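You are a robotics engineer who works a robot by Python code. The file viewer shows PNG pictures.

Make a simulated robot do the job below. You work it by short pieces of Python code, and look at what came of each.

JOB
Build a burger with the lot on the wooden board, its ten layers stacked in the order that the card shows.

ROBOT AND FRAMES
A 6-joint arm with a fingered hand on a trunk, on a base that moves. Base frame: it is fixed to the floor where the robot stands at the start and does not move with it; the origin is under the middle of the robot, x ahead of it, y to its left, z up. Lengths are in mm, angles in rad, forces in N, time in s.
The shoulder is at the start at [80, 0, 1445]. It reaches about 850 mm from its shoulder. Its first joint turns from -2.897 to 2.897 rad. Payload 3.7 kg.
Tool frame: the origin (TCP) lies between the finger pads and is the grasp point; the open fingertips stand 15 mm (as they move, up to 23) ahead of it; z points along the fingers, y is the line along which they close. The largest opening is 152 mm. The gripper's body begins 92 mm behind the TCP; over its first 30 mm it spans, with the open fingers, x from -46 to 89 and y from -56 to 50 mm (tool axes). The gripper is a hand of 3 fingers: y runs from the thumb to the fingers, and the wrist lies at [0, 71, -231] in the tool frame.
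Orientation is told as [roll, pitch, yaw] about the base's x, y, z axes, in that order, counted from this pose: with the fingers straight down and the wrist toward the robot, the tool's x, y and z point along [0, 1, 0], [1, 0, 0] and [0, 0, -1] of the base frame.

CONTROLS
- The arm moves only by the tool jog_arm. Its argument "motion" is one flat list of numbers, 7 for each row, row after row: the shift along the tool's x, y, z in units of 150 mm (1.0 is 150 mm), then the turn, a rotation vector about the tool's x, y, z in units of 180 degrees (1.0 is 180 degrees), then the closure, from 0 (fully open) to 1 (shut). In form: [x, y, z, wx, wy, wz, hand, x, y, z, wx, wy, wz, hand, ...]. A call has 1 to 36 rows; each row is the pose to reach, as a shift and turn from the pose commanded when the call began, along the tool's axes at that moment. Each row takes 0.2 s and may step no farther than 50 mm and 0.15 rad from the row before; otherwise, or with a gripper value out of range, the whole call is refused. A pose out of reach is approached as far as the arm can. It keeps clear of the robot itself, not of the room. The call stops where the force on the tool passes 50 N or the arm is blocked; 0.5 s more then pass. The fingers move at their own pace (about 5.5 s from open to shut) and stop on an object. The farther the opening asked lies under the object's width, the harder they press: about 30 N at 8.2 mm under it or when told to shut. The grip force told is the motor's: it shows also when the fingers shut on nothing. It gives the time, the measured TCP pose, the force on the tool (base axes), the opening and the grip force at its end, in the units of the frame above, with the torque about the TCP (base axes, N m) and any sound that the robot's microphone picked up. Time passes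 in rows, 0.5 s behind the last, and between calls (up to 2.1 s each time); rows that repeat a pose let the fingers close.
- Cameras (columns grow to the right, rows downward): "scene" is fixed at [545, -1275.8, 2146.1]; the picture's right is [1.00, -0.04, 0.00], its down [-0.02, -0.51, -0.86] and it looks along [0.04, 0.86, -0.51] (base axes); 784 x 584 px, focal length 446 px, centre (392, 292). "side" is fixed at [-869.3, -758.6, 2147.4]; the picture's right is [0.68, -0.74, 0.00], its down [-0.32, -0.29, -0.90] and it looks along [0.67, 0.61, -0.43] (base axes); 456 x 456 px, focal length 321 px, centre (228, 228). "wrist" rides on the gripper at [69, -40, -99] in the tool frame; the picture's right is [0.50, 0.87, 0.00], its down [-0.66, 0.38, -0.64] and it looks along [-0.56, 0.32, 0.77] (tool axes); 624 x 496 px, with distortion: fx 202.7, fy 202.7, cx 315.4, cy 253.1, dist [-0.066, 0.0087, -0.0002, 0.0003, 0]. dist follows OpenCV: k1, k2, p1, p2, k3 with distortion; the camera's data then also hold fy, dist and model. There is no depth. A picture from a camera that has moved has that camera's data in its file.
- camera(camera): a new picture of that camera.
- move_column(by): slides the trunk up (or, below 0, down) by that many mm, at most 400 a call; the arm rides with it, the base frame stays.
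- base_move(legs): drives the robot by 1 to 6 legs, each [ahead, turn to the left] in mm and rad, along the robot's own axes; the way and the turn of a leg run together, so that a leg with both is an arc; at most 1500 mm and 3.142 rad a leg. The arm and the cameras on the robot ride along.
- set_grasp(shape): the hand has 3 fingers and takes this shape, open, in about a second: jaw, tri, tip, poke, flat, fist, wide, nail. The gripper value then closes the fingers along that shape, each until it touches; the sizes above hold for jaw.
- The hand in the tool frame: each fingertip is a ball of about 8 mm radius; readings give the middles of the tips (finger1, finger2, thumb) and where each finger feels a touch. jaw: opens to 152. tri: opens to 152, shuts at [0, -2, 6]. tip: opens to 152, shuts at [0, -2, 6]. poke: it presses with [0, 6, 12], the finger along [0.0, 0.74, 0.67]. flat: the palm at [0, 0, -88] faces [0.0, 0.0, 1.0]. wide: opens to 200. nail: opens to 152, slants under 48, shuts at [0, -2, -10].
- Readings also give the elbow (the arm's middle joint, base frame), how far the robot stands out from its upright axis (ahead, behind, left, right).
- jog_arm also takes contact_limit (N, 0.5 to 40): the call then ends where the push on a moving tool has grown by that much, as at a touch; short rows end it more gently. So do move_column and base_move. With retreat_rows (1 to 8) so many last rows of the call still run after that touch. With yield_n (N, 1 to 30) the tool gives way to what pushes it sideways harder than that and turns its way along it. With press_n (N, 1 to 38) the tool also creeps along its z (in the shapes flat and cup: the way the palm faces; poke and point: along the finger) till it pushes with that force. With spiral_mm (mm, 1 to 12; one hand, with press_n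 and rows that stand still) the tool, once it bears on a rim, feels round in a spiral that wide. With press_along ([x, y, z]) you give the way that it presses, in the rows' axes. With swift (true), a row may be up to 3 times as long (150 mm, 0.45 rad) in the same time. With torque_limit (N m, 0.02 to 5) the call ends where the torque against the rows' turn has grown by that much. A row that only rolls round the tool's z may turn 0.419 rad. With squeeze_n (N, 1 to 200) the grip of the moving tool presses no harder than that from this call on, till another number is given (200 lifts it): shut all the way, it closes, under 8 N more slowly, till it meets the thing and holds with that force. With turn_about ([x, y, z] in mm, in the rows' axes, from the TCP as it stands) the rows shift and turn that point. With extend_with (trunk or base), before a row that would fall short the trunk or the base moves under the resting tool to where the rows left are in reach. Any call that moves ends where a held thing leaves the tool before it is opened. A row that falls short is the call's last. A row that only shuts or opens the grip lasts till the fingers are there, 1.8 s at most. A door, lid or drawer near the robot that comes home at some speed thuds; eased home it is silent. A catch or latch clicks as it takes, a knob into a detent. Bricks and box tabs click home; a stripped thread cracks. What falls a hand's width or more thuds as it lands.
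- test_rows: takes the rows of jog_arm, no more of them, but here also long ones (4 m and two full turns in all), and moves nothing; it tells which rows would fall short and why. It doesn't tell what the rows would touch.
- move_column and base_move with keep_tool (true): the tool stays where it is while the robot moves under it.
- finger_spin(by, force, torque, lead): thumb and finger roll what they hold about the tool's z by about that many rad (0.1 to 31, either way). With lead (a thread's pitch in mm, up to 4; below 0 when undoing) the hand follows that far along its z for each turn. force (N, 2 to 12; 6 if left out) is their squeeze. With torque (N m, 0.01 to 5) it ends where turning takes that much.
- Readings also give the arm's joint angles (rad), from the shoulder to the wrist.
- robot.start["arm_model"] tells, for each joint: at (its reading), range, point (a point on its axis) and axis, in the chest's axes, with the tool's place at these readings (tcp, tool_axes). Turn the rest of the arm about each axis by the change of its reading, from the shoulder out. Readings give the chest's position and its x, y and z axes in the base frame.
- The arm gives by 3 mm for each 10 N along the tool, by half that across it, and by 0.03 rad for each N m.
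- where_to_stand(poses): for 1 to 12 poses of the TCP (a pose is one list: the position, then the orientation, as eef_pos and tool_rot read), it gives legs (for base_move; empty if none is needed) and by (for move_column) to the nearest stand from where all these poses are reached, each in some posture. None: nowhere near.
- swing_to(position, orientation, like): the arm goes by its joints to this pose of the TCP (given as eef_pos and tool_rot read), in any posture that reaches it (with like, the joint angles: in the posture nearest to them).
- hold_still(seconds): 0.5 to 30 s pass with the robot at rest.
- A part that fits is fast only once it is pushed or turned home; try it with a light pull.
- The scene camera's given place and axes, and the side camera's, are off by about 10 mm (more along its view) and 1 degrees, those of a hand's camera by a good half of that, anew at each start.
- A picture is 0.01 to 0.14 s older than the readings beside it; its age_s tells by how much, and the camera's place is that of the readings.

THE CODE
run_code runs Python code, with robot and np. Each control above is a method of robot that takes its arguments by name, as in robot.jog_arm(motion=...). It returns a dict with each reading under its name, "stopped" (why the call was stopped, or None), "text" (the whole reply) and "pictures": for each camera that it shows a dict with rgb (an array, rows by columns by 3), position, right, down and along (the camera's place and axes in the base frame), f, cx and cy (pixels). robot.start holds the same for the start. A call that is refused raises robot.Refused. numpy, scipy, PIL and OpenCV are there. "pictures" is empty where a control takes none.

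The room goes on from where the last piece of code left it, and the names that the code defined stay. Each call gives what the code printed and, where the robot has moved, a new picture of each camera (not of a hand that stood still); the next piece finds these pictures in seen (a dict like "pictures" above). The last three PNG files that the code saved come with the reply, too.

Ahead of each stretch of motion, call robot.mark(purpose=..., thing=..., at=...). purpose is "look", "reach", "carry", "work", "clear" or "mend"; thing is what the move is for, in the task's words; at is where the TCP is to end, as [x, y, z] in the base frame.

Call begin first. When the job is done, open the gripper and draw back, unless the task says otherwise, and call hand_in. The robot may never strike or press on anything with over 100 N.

Request:
begin()

```text
The code runs in /workdir/runs/start0.
t: 0.0
eef_pos: [431.9, -416.2, 1085.0]
tool_rot: [0.001, 0.002, 0.001]
ft_force: [0.7, -0.2, -0.7]
torque: [0.01, 0.0, 0.04]
width: 151.6
grip_force: 0.1
shape: jaw
fingertips: [[72.7, 41.7, 5.6], [-72.7, 41.5, 6.3], [0.1, -84.1, 6.5]]
joint angles: [0.778, 1.223, 0.0, 0.305, -0.522, -2.011, -0.887]
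elbow: [318.2, -235.9, 1364.2]
trunk travel left (down, up): [-805.0, 35.0]
robot x, y, heading: [-4.1, -1.9, 0.0]
stands out: [564.0, 268.0, 304.0, 502.0]
chest position: [0.1, -0.4, 1445.5]
chest axes: [[1.0, 0.0, 0.0], [0.0, 1.0, 0.0002], [0.0, -0.0002, 1.0]]
at 0 s; pictures: scene, wrist, side
```

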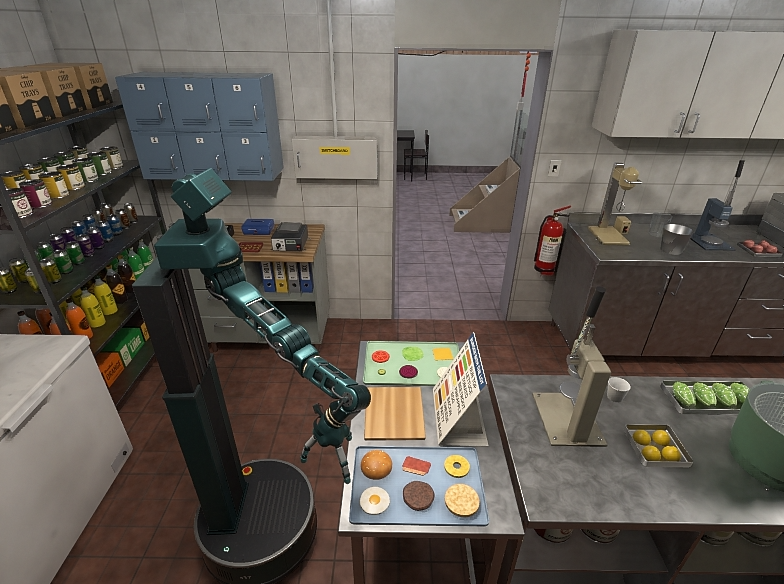

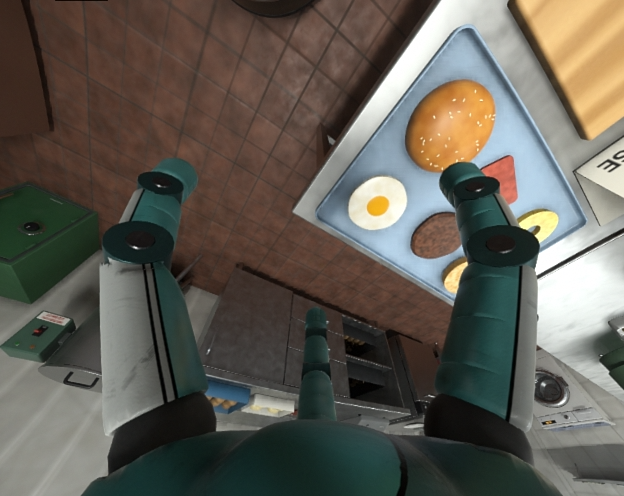

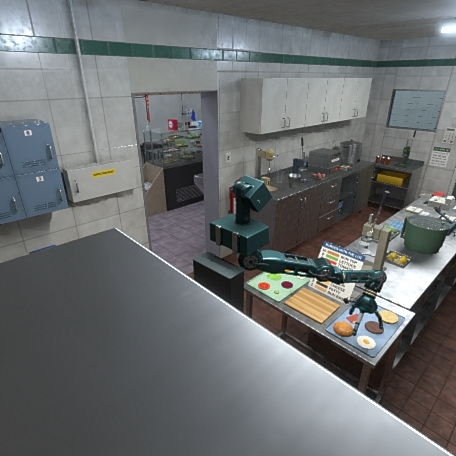

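```python
from PIL import Image
import cv2, json
S=robot.start
print({k:v for k,v in S.items() if k not in('pictures','text')})
P=S['pictures']
for k,p in P.items(): print(k,{a:b for a,b in p.items() if a!='rgb'})
def crop(p,box,s,name):
    im=Image.fromarray(np.asarray(p['rgb']).astype(np.uint8)).crop(box)
    im=im.resize((int(im.width*s),int(im.height*s)),Image.LANCZOS); im.save(name)
crop(P['scene'],(325,320,535,545),5,'a.png')
crop(P['side'],(235,225,425,370),6,'b.png')
crop(P['wrist'],(280,0,624,320),3,'c.png')
```

```text
{'stopped': None, 't': 0.0, 'eef_pos': [431.9, -416.2, 1085.0], 'tool_rot': [0.001, 0.002, 0.001], 'ft_force': [0.7, -0.2, -0.7], 'torque': [0.01, 0.0, 0.04], 'width': 151.6, 'grip_force': 0.1, 'shape': 'jaw', 'fingertips': [[72.7, 41.7, 5.6], [-72.7, 41.5, 6.3], [0.1, -84.1, 6.5]], 'joint angles': [0.778, 1.223, 0.0, 0.305, -0.522, -2.011, -0.887], 'elbow': [318.2, -235.9, 1364.2], 'trunk travel left (down, up)': [-805.0, 35.0], 'robot x, y, heading': [-4.1, -1.9, 0.0], 'stands out': [564.0, 268.0, 304.0, 502.0], 'chest position': [0.1, -0.4, 1445.5], 'chest axes': [[1.0, 0.0, 0.0], [0.0, 1.0, 0.0002], [0.0, -0.0002, 1.0]], 'arm_model': {'at': [0.77807, 1.22435, 0.0, 0.30456, -0.52185, -2.0101, -0.88663], 'range': [[-2.86234, 2.86234], [-1.15192, 2.16421], [0.0, 0.0], [0.03491, 2.56563], [-2.86234, 2.86234], [-2.00713, 0.95993], [-3.00197, 3.00197]], 'point': [[80.0, 0.2, 98.3], [80.0, 0.2, 0.1], [148.5, -67.4, -34.7], [317.1, -233.5, -82.8], [375.6, -291.2, -121.3], [502.3, -416.0, -128.8], [457.3, -416.0, -182.4]], 'axis': [[0.0, -0.0002, -1.0], [-0.702, -0.7122, 0.0001], [0.0, 0.0, 0.0], [-0.702, -0.7122, 0.0001], [0.7116, -0.7014, -0.0417], [-0.5937, -0.632, 0.4982], [-0.6427, -0.0002, -0.7661]], 'slides': [False, False, False, False, False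, False, False], 'tcp': [431.6, -416.1, -359.3], 'tool_axes': [[-0.0001, 1.0, -0.0002], [1.0, 0.0001, 0.0001], [0.0001, -0.0002, -1.0]]}}
scene {'position': array([  545. , -1275.8,  2146.1]), 'right': array([ 0.999 , -0.0436,  0.    ]), 'down': array([-0.0224, -0.5134, -0.8579]), 'along': array([ 0.0374,  0.857 , -0.5139]), 'f': 445.7, 'cx': 392.0, 'cy': 292.0, 'age_s': 0.109}
wrist {'position': array([ 390.3, -346.5, 1184.8]), 'right': array([ 8.656e-01,  5.008e-01, -4.000e-04]), 'down': array([ 0.3834, -0.6624,  0.6436]), 'along': array([ 0.322 , -0.5572, -0.7654]), 'f': 202.7, 'cx': 315.4, 'cy': 253.1, 'fy': 202.7, 'dist': array([-0.066 ,  0.0087, -0.0002,  0.0003,  0.    ]), 'model': 'radial', 'age_s': 0.121}
side {'position': array([-869.3, -758.6, 2147.4]), 'right': array([ 0.6756, -0.7372,  0.    ]), 'down': array([-0.3165, -0.2901, -0.9031]), 'along': array([ 0.6658,  0.6102, -0.4293]), 'f': 321.2, 'cx': 228.0, 'cy': 228.0, 'age_s': 0.114}
at 0 s; pictures: a.png, b.png, c.png
```

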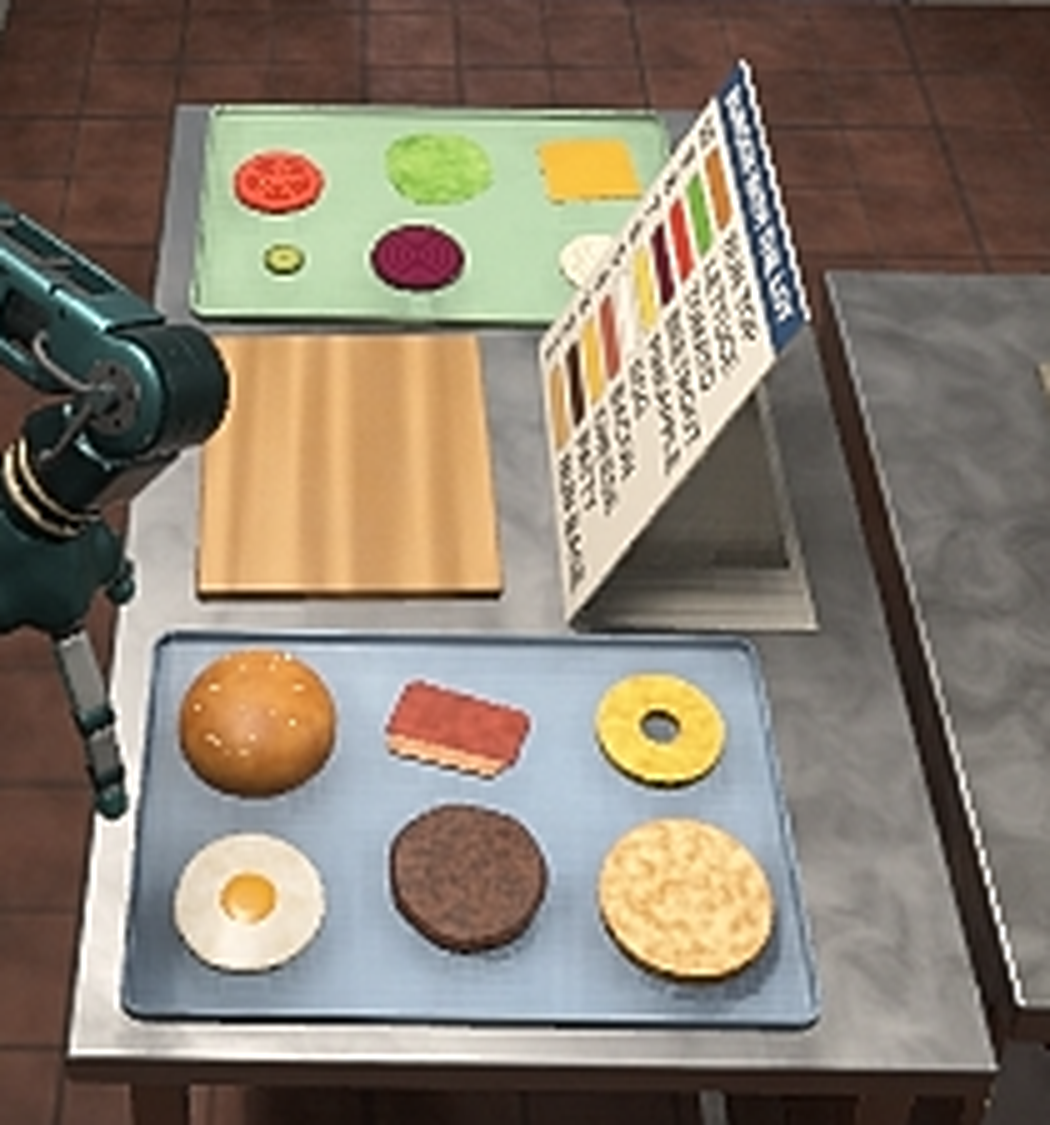

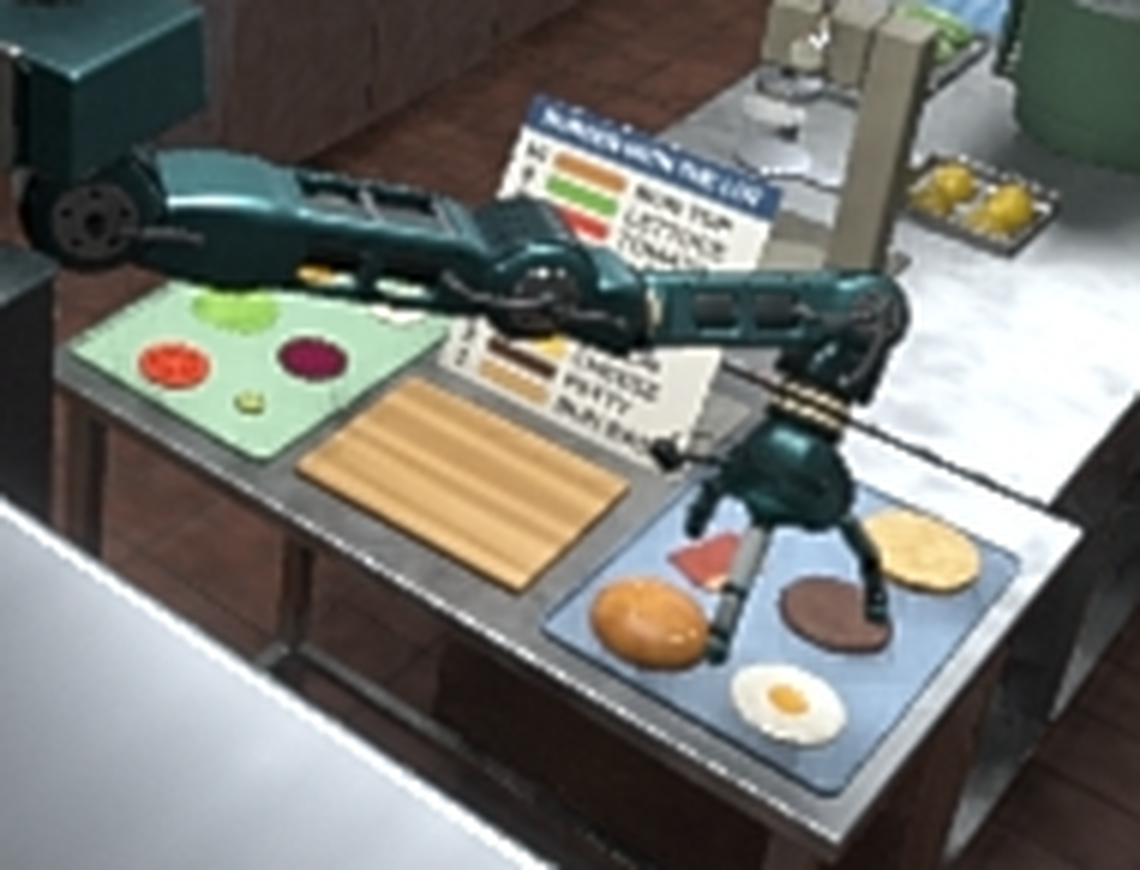

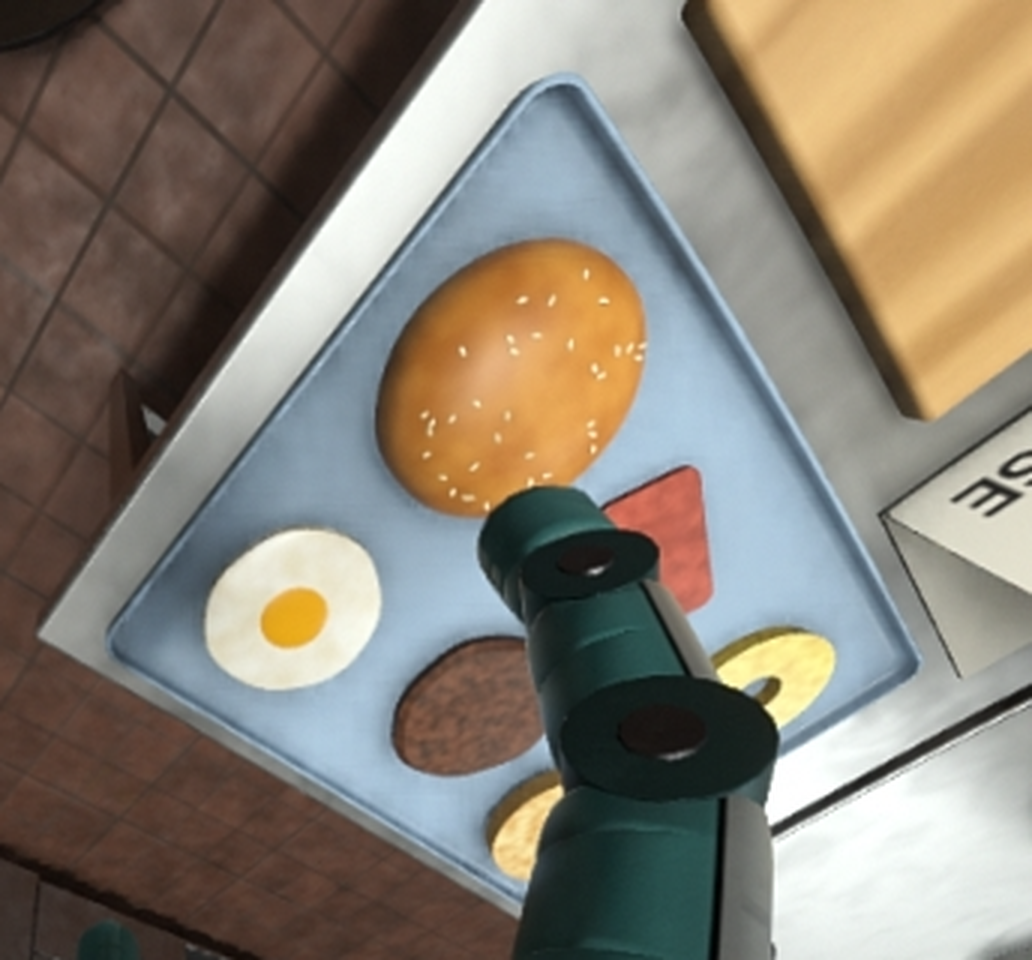

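```python
np.set_printoptions(precision=1,suppress=True,linewidth=160)
def ray(p,uv):
    u,v=uv
    if 'dist' in p:
        K=np.array([[p['f'],0,p['cx']],[0,p['fy'],p['cy']],[0,0,1.]])
        x,y=cv2.undistortPointsIter(np.array([[[u,v]]],float),K,np.array(p['dist'],float),None,None,(3,100,1e-9))[0,0]
    else: x,y=(u-p['cx'])/p['f'],(v-p['cy'])/p['f']
    d=x*np.array(p['right'])+y*np.array(p['down'])+np.array(p['along']); return np.array(p['position'],float),d/np.linalg.norm(d)
def proj(p,X):
    X=np.asarray(X,float); d=X-np.array(p['position'])
    z=d@np.array(p['along']); x=d@np.array(p['right'])/z; y=d@np.array(p['down'])/z
    if 'dist' in p:
        k1,k2,p1,p2,k3=p['dist']; r2=x*x+y*y; g=1+k1*r2+k2*r2**2+k3*r2**3
        x,y=x*g+2*p1*x*y+p2*(r2+2*x*x), y*g+p1*(r2+2*y*y)+2*p2*x*y
    return np.stack([x*p['f']+p['cx'],y*p['f']+p['cy']],-1)
def onz(p,uv,z):
    o,d=ray(p,uv); return o+d*(z-o[2])/d[2]
def tri(obs):
    A=np.zeros((3,3));b=np.zeros(3);R=[ray(p,uv) for p,uv in obs]
    for o,d in R:
        M=np.eye(3)-np.outer(d,d);A+=M;b+=M@o
    X=np.linalg.solve(A,b); return X,[round(float(np.linalg.norm(np.cross(X-o,d))),1) for o,d in R]
sc=lambda x,y:(325+x/5,320+y/5); sd=lambda x,y:(235+x/6,225+y/6); wr=lambda x,y:(280+x/3,y/3)
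F={'yolk':(sc(249,898),sd(787,698),wr(295,617)),
'tablecorner':(sc(68,1057),sd(835,840),wr(38,635)),
'board_nr':(sc(197,590),sd(520,585),wr(700,-5)),
'board_fr':(sc(502,590),sd(628,485),wr(930,417)),
'card':(sc(568,625),sd(668,470),wr(882,514)),
'tray_nn':(sc(125,1012),sd(835,792),wr(108,642)),
'tray_nl':(sc(160,636),sd(543,628),wr(560,75)),
}
for k,(a,b,c) in F.items():
    print(k,*tri([(P['scene'],a),(P['side'],b),(P['wrist'],c)]),'|',*tri([(P['scene'],a),(P['wrist'],c)]),'|',*tri([(P['scene'],a),(P['side'],b)]))
imgs=[np.asarray(robot.camera(camera='scene')['pictures']['scene']['rgb'],float) for i in range(6)]
avg=np.mean(imgs,0).astype(np.uint8)
src=np.float32([sc(742,60),sc(810,320),sc(568,625),sc(537,345)])-.5
H=cv2.getPerspectiveTransform(src,np.float32([[0,0],[700,0],[700,800],[0,800]]))
Image.fromarray(cv2.warpPerspective(avg,H,(700,800),flags=cv2.INTER_CUBIC)).save('a.png')
```

```text
yolk [ 537.5 -431.2  901.8] [8.3, 9.6, 12.3] | [ 536.6 -425.4  901.5] [9.1, 9.1] | [ 528.7 -441.2  911.5] [2.4, 2.4]
tablecorner [ 432.4 -516.2  880.2] [9.9, 7.8, 10.4] | [ 431.2 -511.1  878.9] [9.1, 9.1] | [ 423.2 -524.2  893.1] [2.1, 2.1]
board_nr [ 499.  -204.9  918. ] [3.7, 5.9, 9.1] | [ 498.7 -207.6  926.4] [6.0, 6.0] | [ 495.4 -208.2  916.5] [1.6, 1.6]
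board_fr [ 707.8 -210.3  912.5] [1.2, 7.6, 8.7] | [ 709.2 -206.5  913.5] [4.9, 4.9] | [ 707.  -214.1  910.2] [3.2, 3.2]
card [ 752.3 -233.8  907.3] [4.6, 3.4, 5.7] | [ 752.9 -230.7  903.7] [4.6, 4.6] | [ 751.1 -238.4  909.4] [2.3, 2.3]
tray_nn [ 466.1 -497.7  893. ] [10.5, 11.1, 12.3] | [ 464.1 -490.6  889.8] [9.4, 9.4] | [ 456.  -508.8  908.8] [2.6, 2.6]
tray_nl [ 476.6 -237.2  908.8] [6.0, 11.4, 14.8] | [ 476.8 -238.9  921.6] [9.4, 9.4] | [ 469.5 -243.9  909.1] [4.6, 4.6]
at 0 s; pictures: a.png
```

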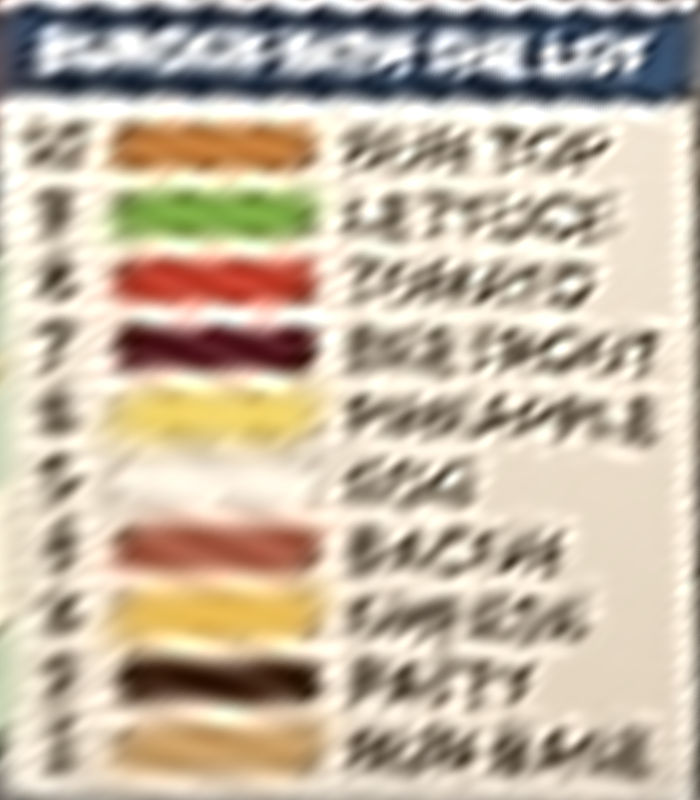

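```python
from scipy.spatial.transform import Rotation as Rot
R0=np.array([[0,1,0],[1,0,0],[0,0,-1.]]).T
def Rof(rpy): return Rot.from_euler('xyz',rpy).as_matrix()@R0
def rpyof(R): return Rot.from_matrix(R@R0.T).as_euler('xyz')
items={'base':(686,895,598,774,920),'patty':(468,873,389,548,915),'egg':(250,902,174,326,908),'top':(258,728,179,337,915),'bacon':(458,728,386,530,908),'pine':(660,727,595,726,912),
'tomato':(279,180,234,324,910),'lettuce':(438,169,385,492,908),'cheese':(590,170,542,638,906),'pickle':(284,258,264,304,908),'beet':(418,256,371,465,910),'onion':(600,265,560,640,908),'board':(350,455,202,490,915)}
for k,(u,v,l,r,z) in items.items():
    c=onz(P['scene'],sc(u,v),z); w=np.linalg.norm(onz(P['scene'],sc(l,v),z)-onz(P['scene'],sc(r,v),z)); print(k,c,round(w,1))
for n,uv in dict(c1=(537,345),c2=(568,625),c3=(816,628)).items(): print(n,onz(P['scene'],sc(*uv),903))
print(tri([(P['scene'],sc(742,60)),(P['side'],sd(535,95))]),tri([(P['scene'],sc(810,320)),(P['side'],sd(783,185))]))
for uv in [(197,590),(502,590),(478,335),(210,338)]: print('board',onz(P['scene'],sc(*uv),915))
for uv in [(122,1018),(820,1022),(757,638),(157,633),(192,318),(210,106),(665,112)]: print('tray',onz(P['scene'],sc(*uv),910))
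for uv in [(68,1057),(995,1068),(177,105)]: print('table',onz(P['scene'],sc(*uv),900))
def tipsW(r): return np.array(r['eef_pos'])+np.array(r['fingertips'])@Rof(r['tool_rot']).T
def show(p,box,s,name,pts=None,rad=None):
    im=Image.fromarray(np.asarray(p['rgb']).astype(np.uint8)).crop(box); im=np.array(im.resize((int(im.width*s),int(im.height*s)),Image.LANCZOS))
    if pts is not None:
        for X in pts:
            uv=proj(p,X); c=((uv+0.5-np.array(box[:2]))*s).astype(int)
            rr=2 if rad is None else int(rad*p['f']/((np.array(X)-p['position'])@p['along'])*s)
            cv2.circle(im,(int(c[0]),int(c[1])),rr,(255,0,255),1)
    Image.fromarray(im).save(name)
show(P['scene'],(285,390,385,500),8,'a.png',tipsW(S),8)
show(P['side'],(330,270,410,350),10,'b.png',tipsW(S),8)
show(P['wrist'],(0,0,624,496),2,'c.png',tipsW(S),8)
```

```text
base [ 792.7 -453.7  920. ] 106.1
patty [ 663.3 -429.9  915. ] 97.2
egg [ 529.9 -438.8  908. ] 92.3
top [ 536.5 -319.8  915. ] 102.9
bacon [ 667.4 -320.1  908. ] 94.3
pine [ 798.9 -328.2  912. ] 85.6
tomato [562.6 246.1 910. ] 78.4
lettuce [702.4 257.6 908. ] 93.9
cheese [836.  252.9 906. ] 84.4
pickle [564.6 146.4 908. ] 33.3
beet [676.  141.7 910. ] 78.2
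onion [826.2 126.3 908. ] 66.4
board [608.2 -83.3 915. ] 214.1
c1 [763.4  39.5 903. ]
c2 [ 751.3 -236.   903. ]
c3 [ 921.7 -246.   903. ]
(array([ 897.2,   22.6, 1188.2]), [2.0, 2.0]) (array([ 885.3, -248.4, 1188. ]), [0.8, 0.8])
board [ 495.8 -204.8  915. ]
board [ 707.5 -214.1  915. ]
board [715.9  40.1 915. ]
board [503.7  46.  915. ]
tray [ 455.2 -510.2  910. ]
tray [ 857.7 -530.2  910. ]
tray [ 877.4 -258.4  910. ]
tray [ 468.6 -236.3  910. ]
tray [488.9  75.  910. ]
tray [502.1 354.7 910. ]
tray [914.9 327.7 910. ]
table [ 424.4 -526.   900. ]
table [ 953.8 -555.6  900. ]
table [471.5 370.7 900. ]
at 0 s; pictures: a.png, b.png, c.png
```

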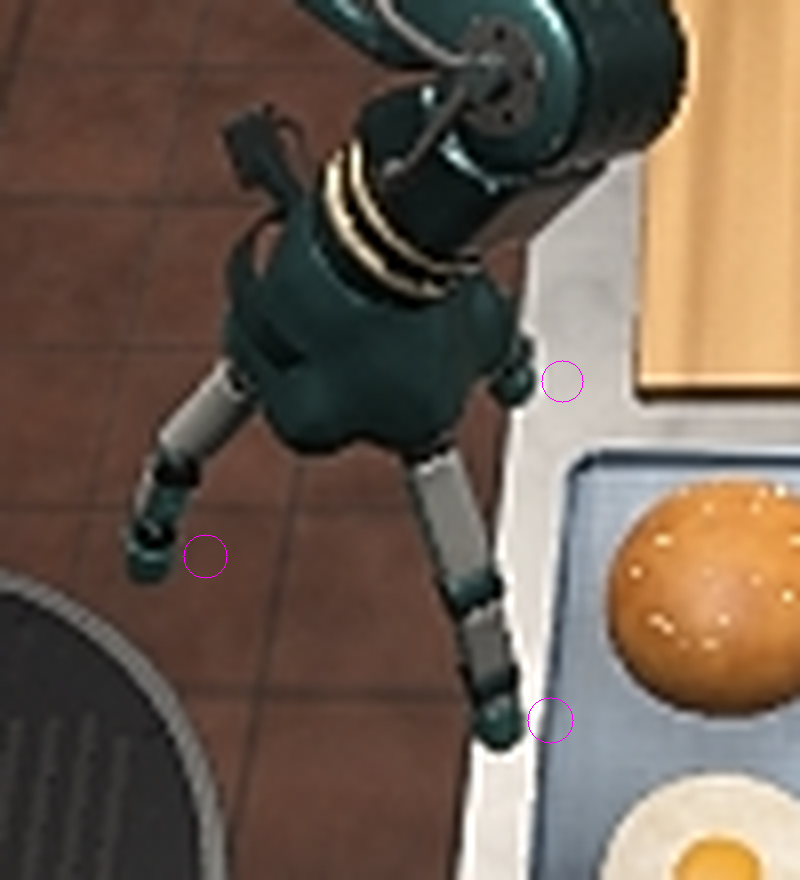

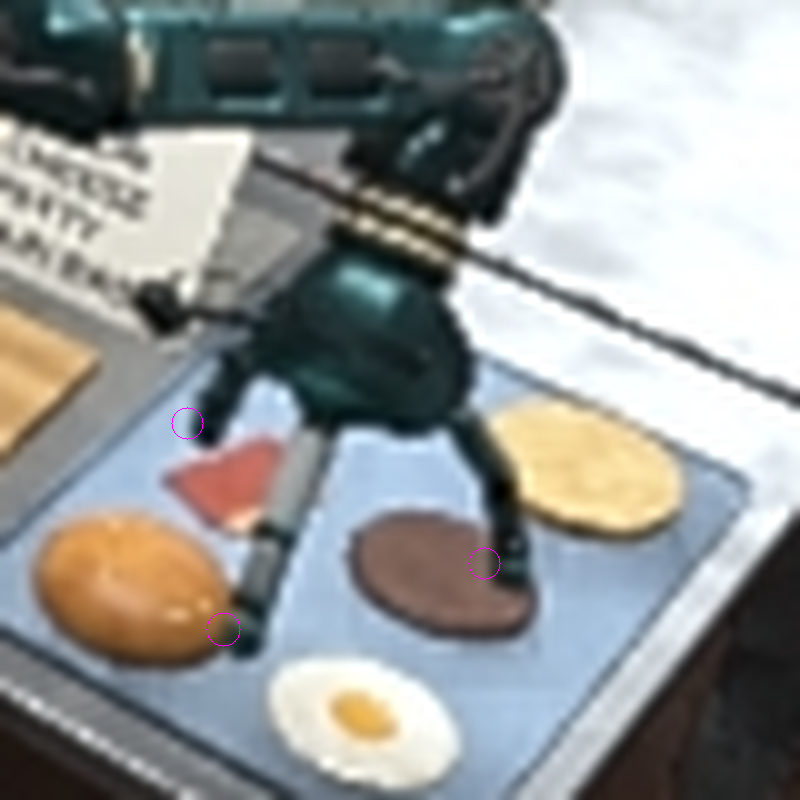

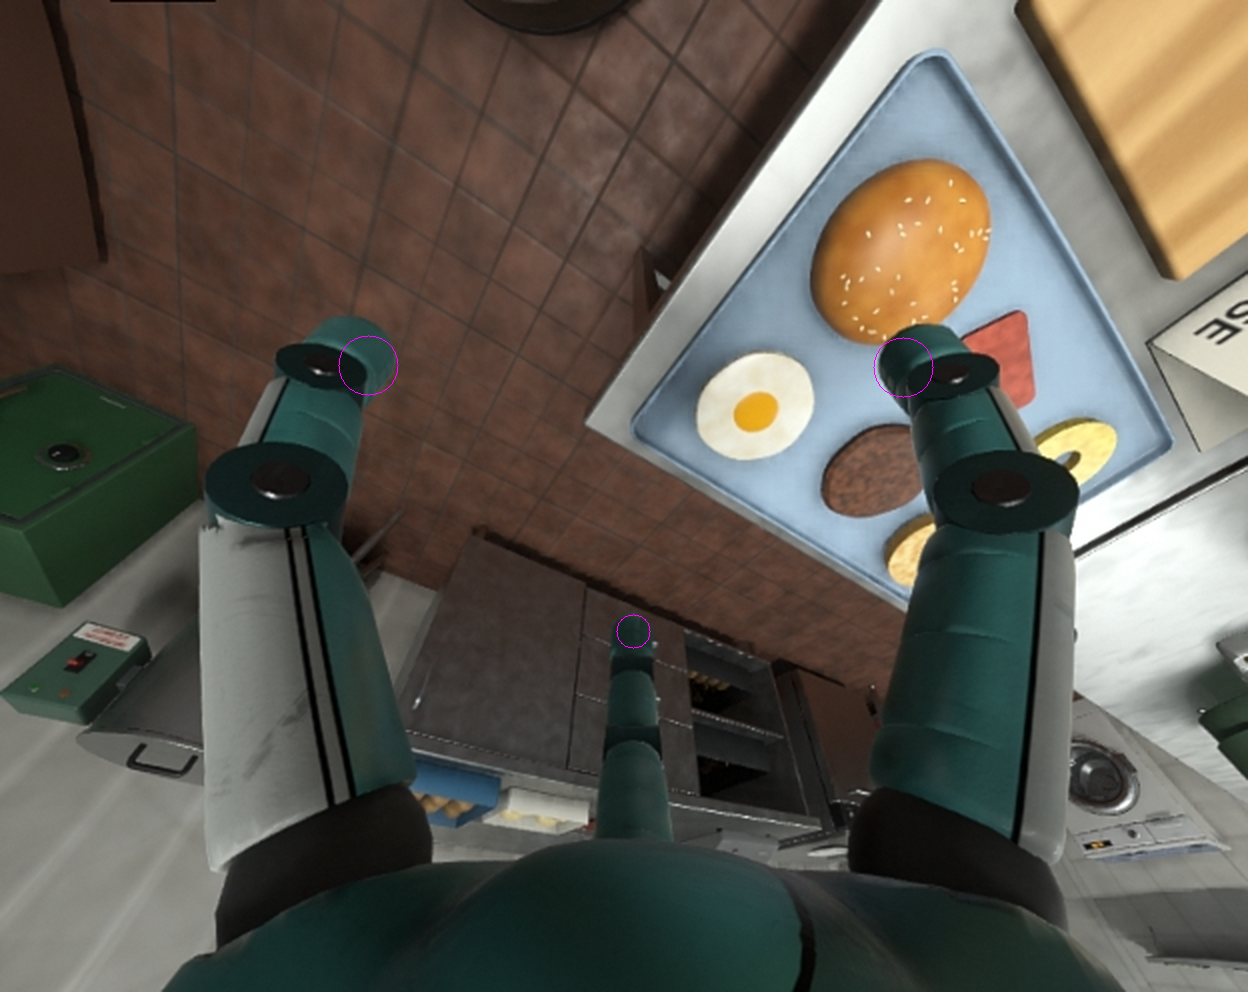

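```python
from scipy.optimize import least_squares
def adj(p,c):
    B=np.array([p['right'],p['down'],p['along']],float).T
    U,_,Vt=np.linalg.svd(B);B=U@Vt
    B2=B@Rot.from_rotvec(c[3:]).as_matrix(); q=dict(p); q['position']=np.array(p['position'])+B@c[:3]; q['right'],q['down'],q['along']=B2.T; return q
T=tipsW(S)
known=[('scene',P['scene'],T[0]+[1,2,0],(285+513/8-.5,390+383/8-.5)),('scene',P['scene'],T[1]+[1,-2,0],(285+498/8-.5,390+724/8-.5)),('scene',P['scene'],T[2]+[-2,0,0],(285+149/8-.5,390+558/8-.5)),
('side',P['side'],T[0]+[1,2,0],(330+20.8-.5,270+42.7-.5)),('side',P['side'],T[1]+[1,-2,0],(330+51.0-.5,270+56.9-.5)),('side',P['side'],T[2]+[-2,0,0],(330+24.4-.5,270+63.8-.5))]
names=list(F); X0=np.array([tri([(P['scene'],F[k][0]),(P['side'],F[k][1]),(P['wrist'],F[k][2])])[0] for k in names])
cams=['scene','side','wrist']; sig={'scene':[8,8,14,.012,.012,.012],'side':[8,8,14,.012,.012,.012],'wrist':[3,3,5,.007,.007,.007]}
def res(x):
    C={c:x[6*i:6*i+6] for i,c in enumerate(cams)}; X=x[18:].reshape(-1,3); r=[]
    for c in cams: r+=list(C[c]/sig[c])
    for c,p,Xk,uv in known: r+=list((proj(adj(p,C[c]),Xk)-uv)/.5)
    for i,k in enumerate(names):
        for j,c in enumerate(cams):
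            if k=='board_nr' and c=='wrist': continue
            r+=list((proj(adj(P[c],C[c]),X[i])-(np.array(F[k][j])-.5))/.8)
    return np.array(r)
o=least_squares(res,np.r_[np.zeros(18),X0.ravel()],loss='soft_l1',x_scale='jac')
CAL={c:o.x[6*i:6*i+6] for i,c in enumerate(cams)}
for c in cams: print(c,CAL[c][:3],np.degrees(CAL[c][3:]))
for k,X in zip(names,o.x[18:].reshape(-1,3)): print(k,X)
print(o.cost)
crop(P['side'],(180,230,430,456),4,'a.png')
crop(P['scene'],(120,380,560,584),3,'b.png')
crop(P['wrist'],(280,295,350,385),10,'c.png')
```

```text
scene [  3.1  -0.6 -11.4] [ 0.2  0.7 -0.1]
side [-2.2  0.  -0.9] [ 0.2 -0.2  0.4]
wrist [-0.7 -0.7  2. ] [-0.   0.1 -0.3]
yolk [ 548.6 -424.1  891.4]
tablecorner [ 439.6 -510.7  875.4]
board_nr [ 516.4 -185.3  896.7]
board_fr [ 734.1 -190.6  891.5]
card [ 778.  -217.9  883.6]
tray_nn [ 473.5 -490.6  884.9]
tray_nl [ 491.8 -219.8  891.7]
5.534083604459721
at 0 s; pictures: a.png, b.png, c.png
```

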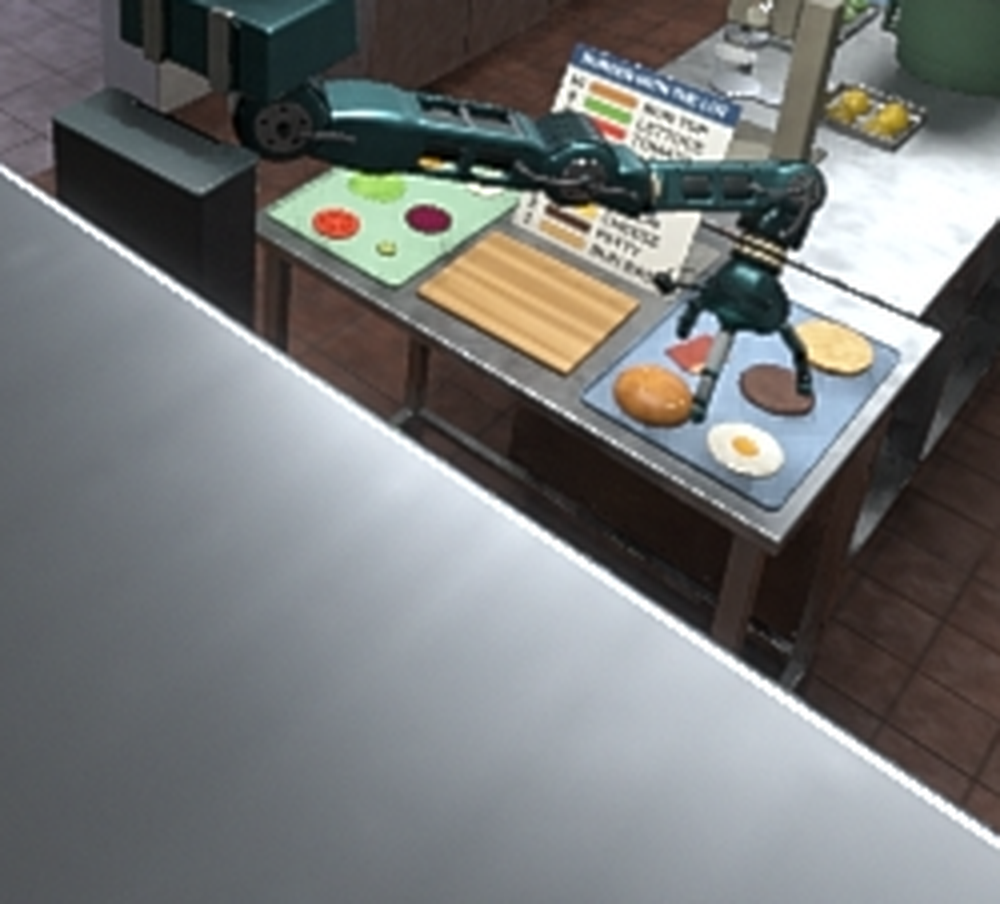

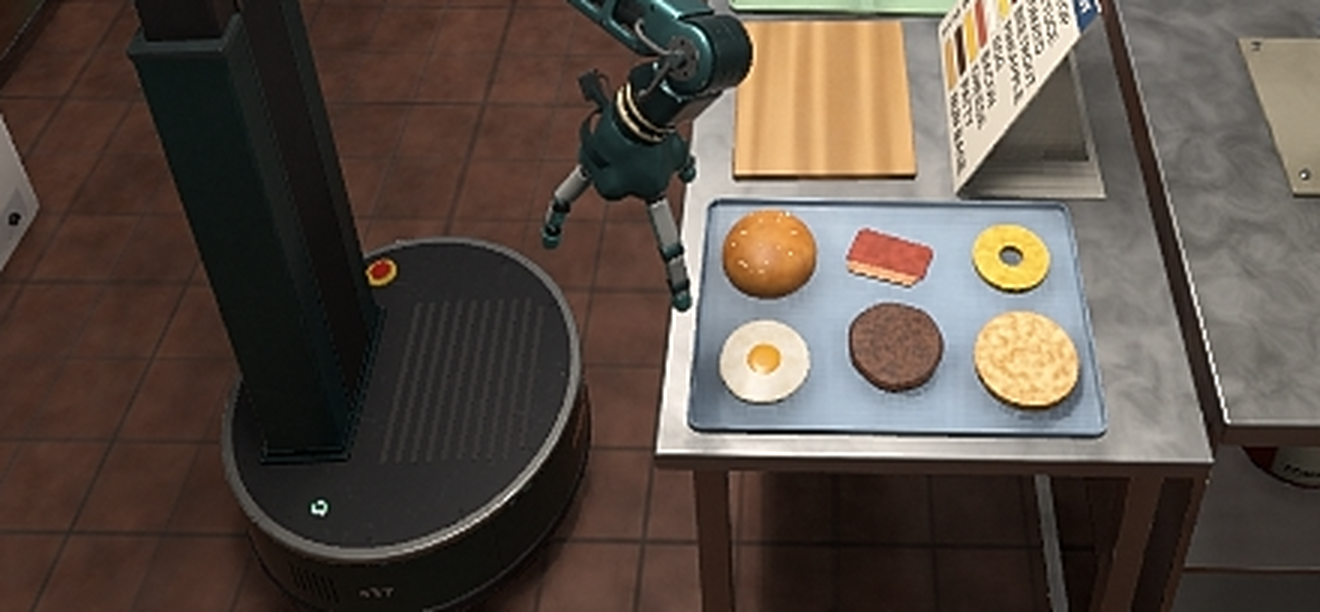

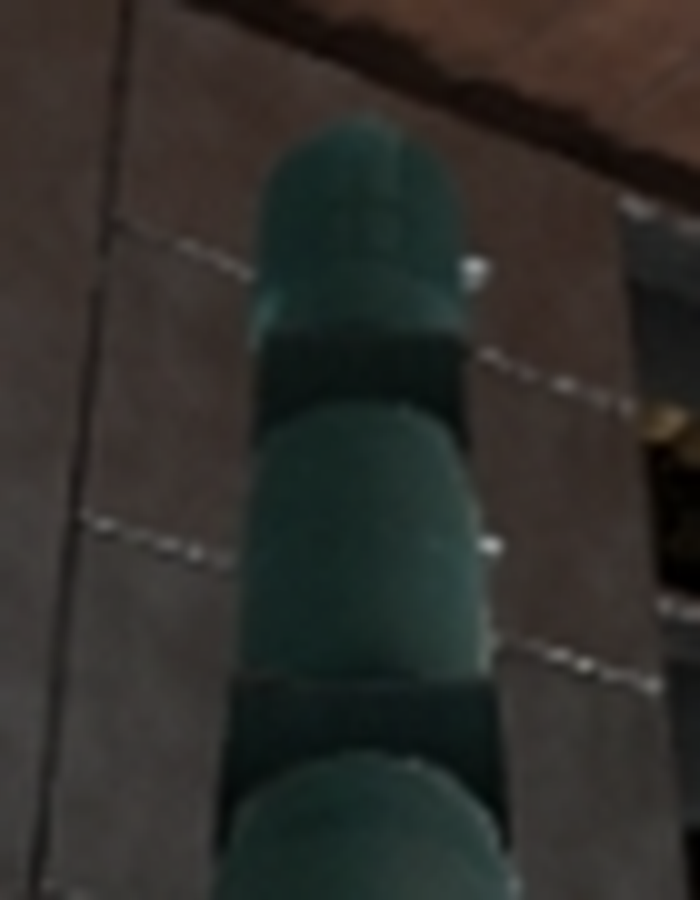

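```python
SC=adj(P['scene'],CAL['scene']); SD=adj(P['side'],CAL['side'])
scp=lambda x,y:(325+x/5-.5,320+y/5-.5); sdp=lambda x,y:(235+x/6-.5,225+y/6-.5)
POS={}
for k,(u,v,l,r,z) in items.items():
    z=z-18
    c=onz(SC,scp(u,v),z); w=np.linalg.norm(onz(SC,scp(l,v),z)-onz(SC,scp(r,v),z)); print(k,c,round(w,1)); POS[k]=c
print('card',tri([(SC,scp(742,60)),(SD,sdp(535,95))]),tri([(SC,scp(810,320)),(SD,sdp(783,185))]),[onz(SC,scp(*uv),882) for uv in[(537,345),(568,625),(816,628)]])
print('tomato',tri([(SC,scp(279,180)),(SD,sdp(174,365))]),'beet',tri([(SC,scp(418,256)),(SD,sdp(312,358))]))
for uv in [(197,590),(502,590),(478,335),(210,338)]: print('board',onz(SC,scp(*uv),895))
for uv in [(122,1018),(820,1022),(757,638),(157,633),(192,318),(210,106),(665,112)]: print('tray',onz(SC,scp(*uv),890))
for uv in [(68,1057),(995,1068),(177,105)]: print('table',onz(SC,scp(*uv),880))
AM=S['arm_model']; IDX=[0,1,3,4,5,6]
aq=np.array(AM['at'])[IDX]; ap=np.array(AM['point'])[IDX]; ax=np.array(AM['axis'])[IDX]; ax/=np.linalg.norm(ax,axis=1)[:,None]; rng=np.array(AM['range'])[IDX]
def rodr(a,t):
    K=np.array([[0,-a[2],a[1]],[a[2],0,-a[0]],[-a[1],a[0],0]]); return np.eye(3)+np.sin(t)*K+(1-np.cos(t))*K@K
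def fk(q,chest=(0,0,0),hd=0,full=False):
    R=rodr([0,0,1],hd); t=np.array(chest,float); pts=[];axs=[]
    for i in range(6):
        pts.append(R@ap[i]+t); axs.append(R@ax[i])
        Ri=rodr(ax[i],q[i]-aq[i]); t=t+R@(ap[i]-Ri@ap[i]); R=R@Ri
    p=R@np.array(AM['tcp'])+t; Rt=R@np.array(AM['tool_axes']).T
    return (p,Rt,np.array(pts),np.array(axs)) if full else (p,Rt)
def ik(p,R,q0,chest,hd=0,it=60):
    q=np.array(q0,float)
    for i in range(it):
        pp,RR,pts,axs=fk(q,chest,hd,True)
        e=np.r_[(p-pp)/300,Rot.from_matrix(R@RR.T).as_rotvec()]
        if np.linalg.norm(e)<1e-4: break
        J=np.r_[np.cross(axs,pp-pts).T/300,axs.T]
        dq=np.linalg.solve(J.T@J+1e-4*np.eye(6),J.T@e); q+=dq*min(1,.3/np.abs(dq).max())
    return q,np.linalg.norm(e)
np.set_printoptions(precision=2)
print(fk(np.zeros(6),full=True))
print(robot.where_to_stand(poses=[list(POS[k][:2])+[895,0,0,np.pi+np.arctan2(POS[k][1],POS[k][0]-300)] for k in ['base','patty','cheese','bacon','egg','pine','beet','tomato','lettuce','top','board']]))
```

```text
base [ 818.3 -442.1  902. ] 108.9
patty [ 685.8 -417.2  897. ] 99.5
egg [ 549.3 -425.7  890. ] 94.3
top [ 557.1 -303.7  897. ] 105.2
bacon [ 691.1 -304.5  890. ] 96.6
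pine [ 825.8 -313.2  894. ] 87.8
tomato [589.  277.6 892. ] 80.2
lettuce [732.5 289.4 890. ] 96.4
cheese [869.7 284.5 888. ] 86.7
pickle [590.1 175.  890. ] 34.1
beet [704.3 170.2 892. ] 80.2
onion [858.4 154.1 890. ] 68.2
board [632.6 -61.1 897. ] 219.3
card (array([ 929.2,   50.3, 1174.9]), [1.8, 1.8]) (array([ 914.9, -227.5, 1173.1]), [0.2, 0.2]) [array([793.6,  68. , 882. ]), array([ 778.5, -216. ,  882. ]), array([ 953.7, -226.8,  882. ])]
tomato (array([588.4, 272.1, 893.8]), [2.1, 2.1]) beet (array([703.6, 167. , 892.1]), [2.1, 2.1])
board [ 516.4 -183.8  895. ]
board [ 733.5 -193.9  895. ]
board [744.6  67.9 895. ]
board [526.7  74.1 895. ]
tray [ 472.2 -497.3  890. ]
tray [ 884.7 -519.8  890. ]
tray [ 907.8 -240.1  890. ]
tray [ 488.3 -216.2  890. ]
tray [512.  103.9 890. ]
tray [528.  391.9 890. ]
tray [952.2 364.5 890. ]
table [ 440.7 -513.5  880. ]
table [ 983.3 -546.6  880. ]
table [496.8 408.1 880. ]
(array([ 173.94,    0.07, -824.91]), array([[ 0.  ,  0.77,  0.64],
       [ 1.  ,  0.  , -0.  ],
       [-0.  ,  0.64, -0.77]]), array([[  80.  ,    0.2 ,   98.3 ],
       [  79.99,    0.19,    0.1 ],
       [ 115.01,    0.15, -341.19],
       [  79.97,    0.12, -424.89],
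       [  79.94,    0.18, -602.89],
       [  79.92,    0.16, -672.88]]), array([[ 0., -0., -1.],
       [-0., -1.,  0.],
       [-0., -1.,  0.],
       [ 0., -0., -1.],
       [-0., -1.,  0.],
       [ 0., -0., -1.]]))
{'stopped': None, 'text': 'legs: [[0.0, -0.166], [456.2, 0.0], [0.0, 0.166]]\nby: 0.0', 'legs': [[0.0, -0.166], [456.2, 0.0], [0.0, 0.166]], 'by': 0.0, 'pictures': {}}
at 0 s; pictures: scene, wrist, side
```

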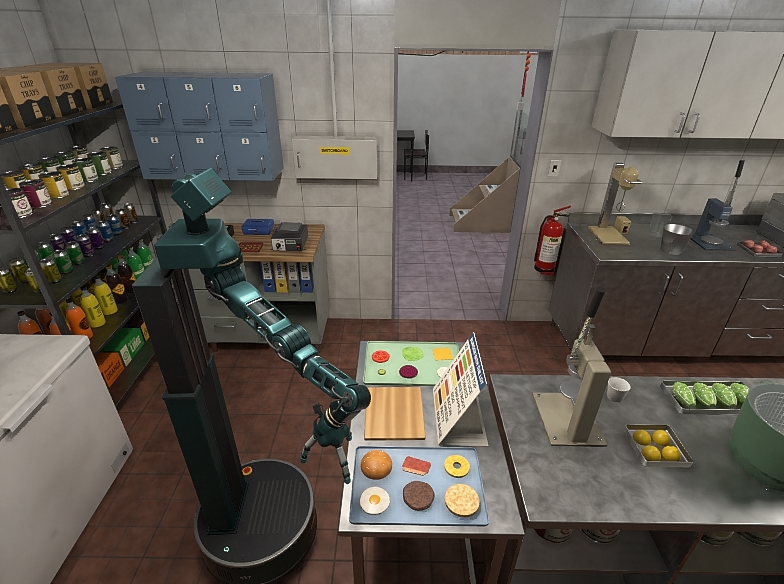

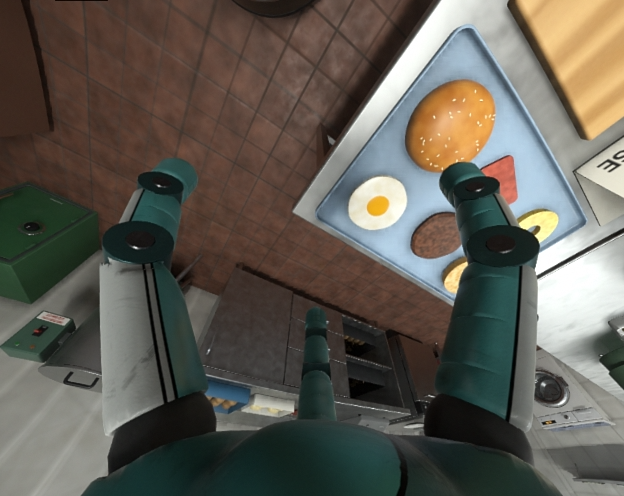

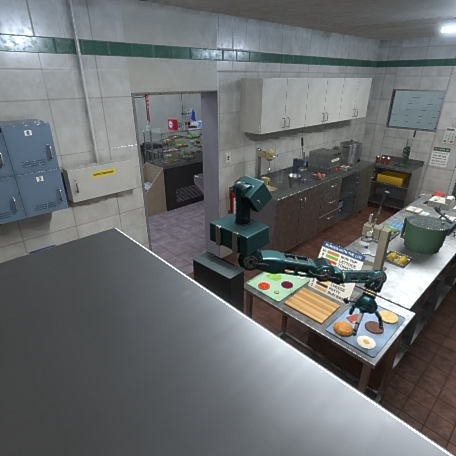

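```python
def Rth(th): return Rof([0,0,np.radians(th)-np.pi])   # th: direction of the thumb in degrees
def margin(q): return np.minimum(q-rng[:,0],rng[:,1]-q)
def feas(p,th,chest,hd):
    sh=np.array(chest[:2])+80*np.array([np.cos(hd),np.sin(hd)]); a=np.arctan2(p[1]-sh[1],p[0]-sh[0])
    rel=(np.radians(th)-a+np.pi)%(2*np.pi)-np.pi
    q,e=ik(np.array(p,float),Rth(th),[hd-a,.6,1.,-.3,-1.2,-np.pi-rel],chest,hd)
    return q,(margin(q).min() if e<1e-3 else -9)
for chest,hd in [((285,-30,1370),-.2),((300,-30,1390),-.2),((300,-30,1470),-.2),((340,-34,1445),-.2),((220,-20,1400),-.2)]:
    print(chest)
    for k,z in [('base',896),('patty',896),('cheese',896),('bacon',896),('egg',896),('pine',896),('beet',896),('tomato',896),('lettuce',896),('top',896),('top',1050),('board',910),('board',990),('board',1050)]:
        ok=[th for th in range(-180,91,10) if feas([*POS[k][:2],z],th,chest,hd)[1]>.06]
        print('  ',k,z,(min(ok),max(ok),len(ok)) if ok else None)
```

```text
(285, -30, 1370)
   base 896 (-80, -50, 4)
   patty 896 (-160, -60, 11)
   cheese 896 (-10, 20, 4)
   bacon 896 (-120, -50, 8)
   egg 896 (-150, -80, 8)
   pine 896 (-130, -40, 10)
   beet 896 (-50, 20, 8)
   tomato 896 (-30, 40, 8)
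   lettuce 896 (-100, 30, 12)
   top 896 (-130, -70, 7)
   top 1050 None
   board 910 (-70, -20, 6)
   board 990 None
   board 1050 None
(300, -30, 1390)
   base 896 (-90, -50, 5)
   patty 896 (-160, -60, 11)
   cheese 896 (-10, 20, 4)
   bacon 896 (-130, -50, 9)
   egg 896 (-160, -80, 9)
   pine 896 (-130, -40, 10)
   beet 896 (-50, 20, 8)
   tomato 896 (-30, 40, 8)
   lettuce 896 (-100, 30, 13)
   top 896 (-130, -70, 7)
   top 1050 None
   board 910 (-70, -20, 6)
   board 990 (-50, -50, 1)
   board 1050 None
(300, -30, 1470)
   base 896 None
   patty 896 (-150, -60, 10)
   cheese 896 None
   bacon 896 (-160, -50, 12)
   egg 896 (-180, -80, 11)
   pine 896 (-100, -40, 7)
   beet 896 (-80, 20, 11)
   tomato 896 (-60, 40, 11)
   lettuce 896 (-50, 30, 9)
   top 896 (-160, -70, 10)
   top 1050 (-110, -70, 5)
   board 910 (-90, -20, 8)
   board 990 (-70, -20, 6)
   board 1050 (-50, -20, 4)
(340, -34, 1445)
   base 896 (-90, -60, 4)
   patty 896 (-180, -70, 12)
   cheese 896 (-10, 20, 4)
   bacon 896 (-140, -60, 9)
   egg 896 (-180, -80, 11)
   pine 896 (-140, -50, 10)
   beet 896 (-60, 20, 9)
   tomato 896 (-40, 50, 10)
   lettuce 896 (-90, 30, 13)
   top 896 (-150, -70, 9)
   top 1050 (-100, -80, 3)
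   board 910 (-80, -10, 8)
   board 990 (-60, -20, 5)
   board 1050 None
(220, -20, 1400)
   base 896 None
   patty 896 (-120, -60, 7)
   cheese 896 None
   bacon 896 (-150, -50, 11)
   egg 896 (-170, -70, 11)
   pine 896 (-60, -40, 3)
   beet 896 (-80, 10, 10)
   tomato 896 (-50, 30, 9)
   lettuce 896 (-40, 20, 7)
   top 896 (-130, -60, 8)
   top 1050 (-80, -70, 2)
   board 910 (-80, -20, 7)
   board 990 (-60, -20, 5)
   board 1050 None
at 0 s; pictures: none, as the robot has not moved
```

```python
LOG=[]; VIEWS=[]
def brief(r):
    global last
    last=r; LOG.append({k:v for k,v in r.items() if k!='pictures'})
    skip=('pictures','text','chest axes','stands out','elbow','trunk travel left (down, up)','shape')
    print({k:v for k,v in r.items() if k not in skip})
    return r
def snap(tag,n=2):
    out={}
    for c in ('wrist','scene'):
        ps=[robot.camera(camera=c)['pictures'][c] for i in range(n)]
        p=dict(ps[-1]); p['rgb']=np.mean([np.asarray(a['rgb'],float) for a in ps],0).round().astype(np.uint8); out[c]=p
    out['tag']=tag; out['r']=LOG[-1] if LOG else S; VIEWS.append(out); print('view',len(VIEWS)-1,tag); return out
VIEWS.append(dict(wrist=P['wrist'],scene=dict(P['scene'],rgb=avg),tag='start',r=S))
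robot.mark(purpose='reach',thing='bun base',at=[818,-442,898])
r=brief(robot.base_move(legs=[[295,-0.2]]))
snap('after base')
r=brief(robot.move_column(by=-65))
v=snap('after column')
```

```text
{'stopped': None, 't': 2.2, 'eef_pos': [632.1, -523.1, 1086.9], 'tool_rot': [-0.001, -0.002, -0.202], 'ft_force': [0.3, 0.3, -0.4], 'torque': [-0.02, -0.03, -0.03], 'width': 151.6, 'grip_force': 0.0, 'fingertips': [[72.7, 41.7, 5.6], [-72.7, 41.5, 6.3], [0.1, -84.1, 6.5]], 'joint angles': [0.778, 1.229, 0.0, 0.297, -0.522, -2.007, -0.885], 'robot x, y, heading': [290.9, -30.2, -0.204], 'chest position': [291.0, -28.7, 1445.3]}
view 1 after base
{'stopped': None, 't': 3.6, 'eef_pos': [633.4, -523.9, 1020.7], 'tool_rot': [-0.001, 0.0, -0.204], 'ft_force': [-0.3, -0.4, -0.9], 'torque': [0.04, 0.02, -0.01], 'width': 151.6, 'grip_force': 0.0, 'fingertips': [[72.7, 41.7, 5.6], [-72.7, 41.5, 6.3], [0.1, -84.1, 6.5]], 'joint angles': [0.778, 1.23, 0.0, 0.295, -0.52, -2.005, -0.885], 'robot x, y, heading': [290.9, -30.2, -0.206], 'chest position': [294.0, -30.1, 1378.9]}
view 2 after column
at 4 s; pictures: scene, wrist, side
```

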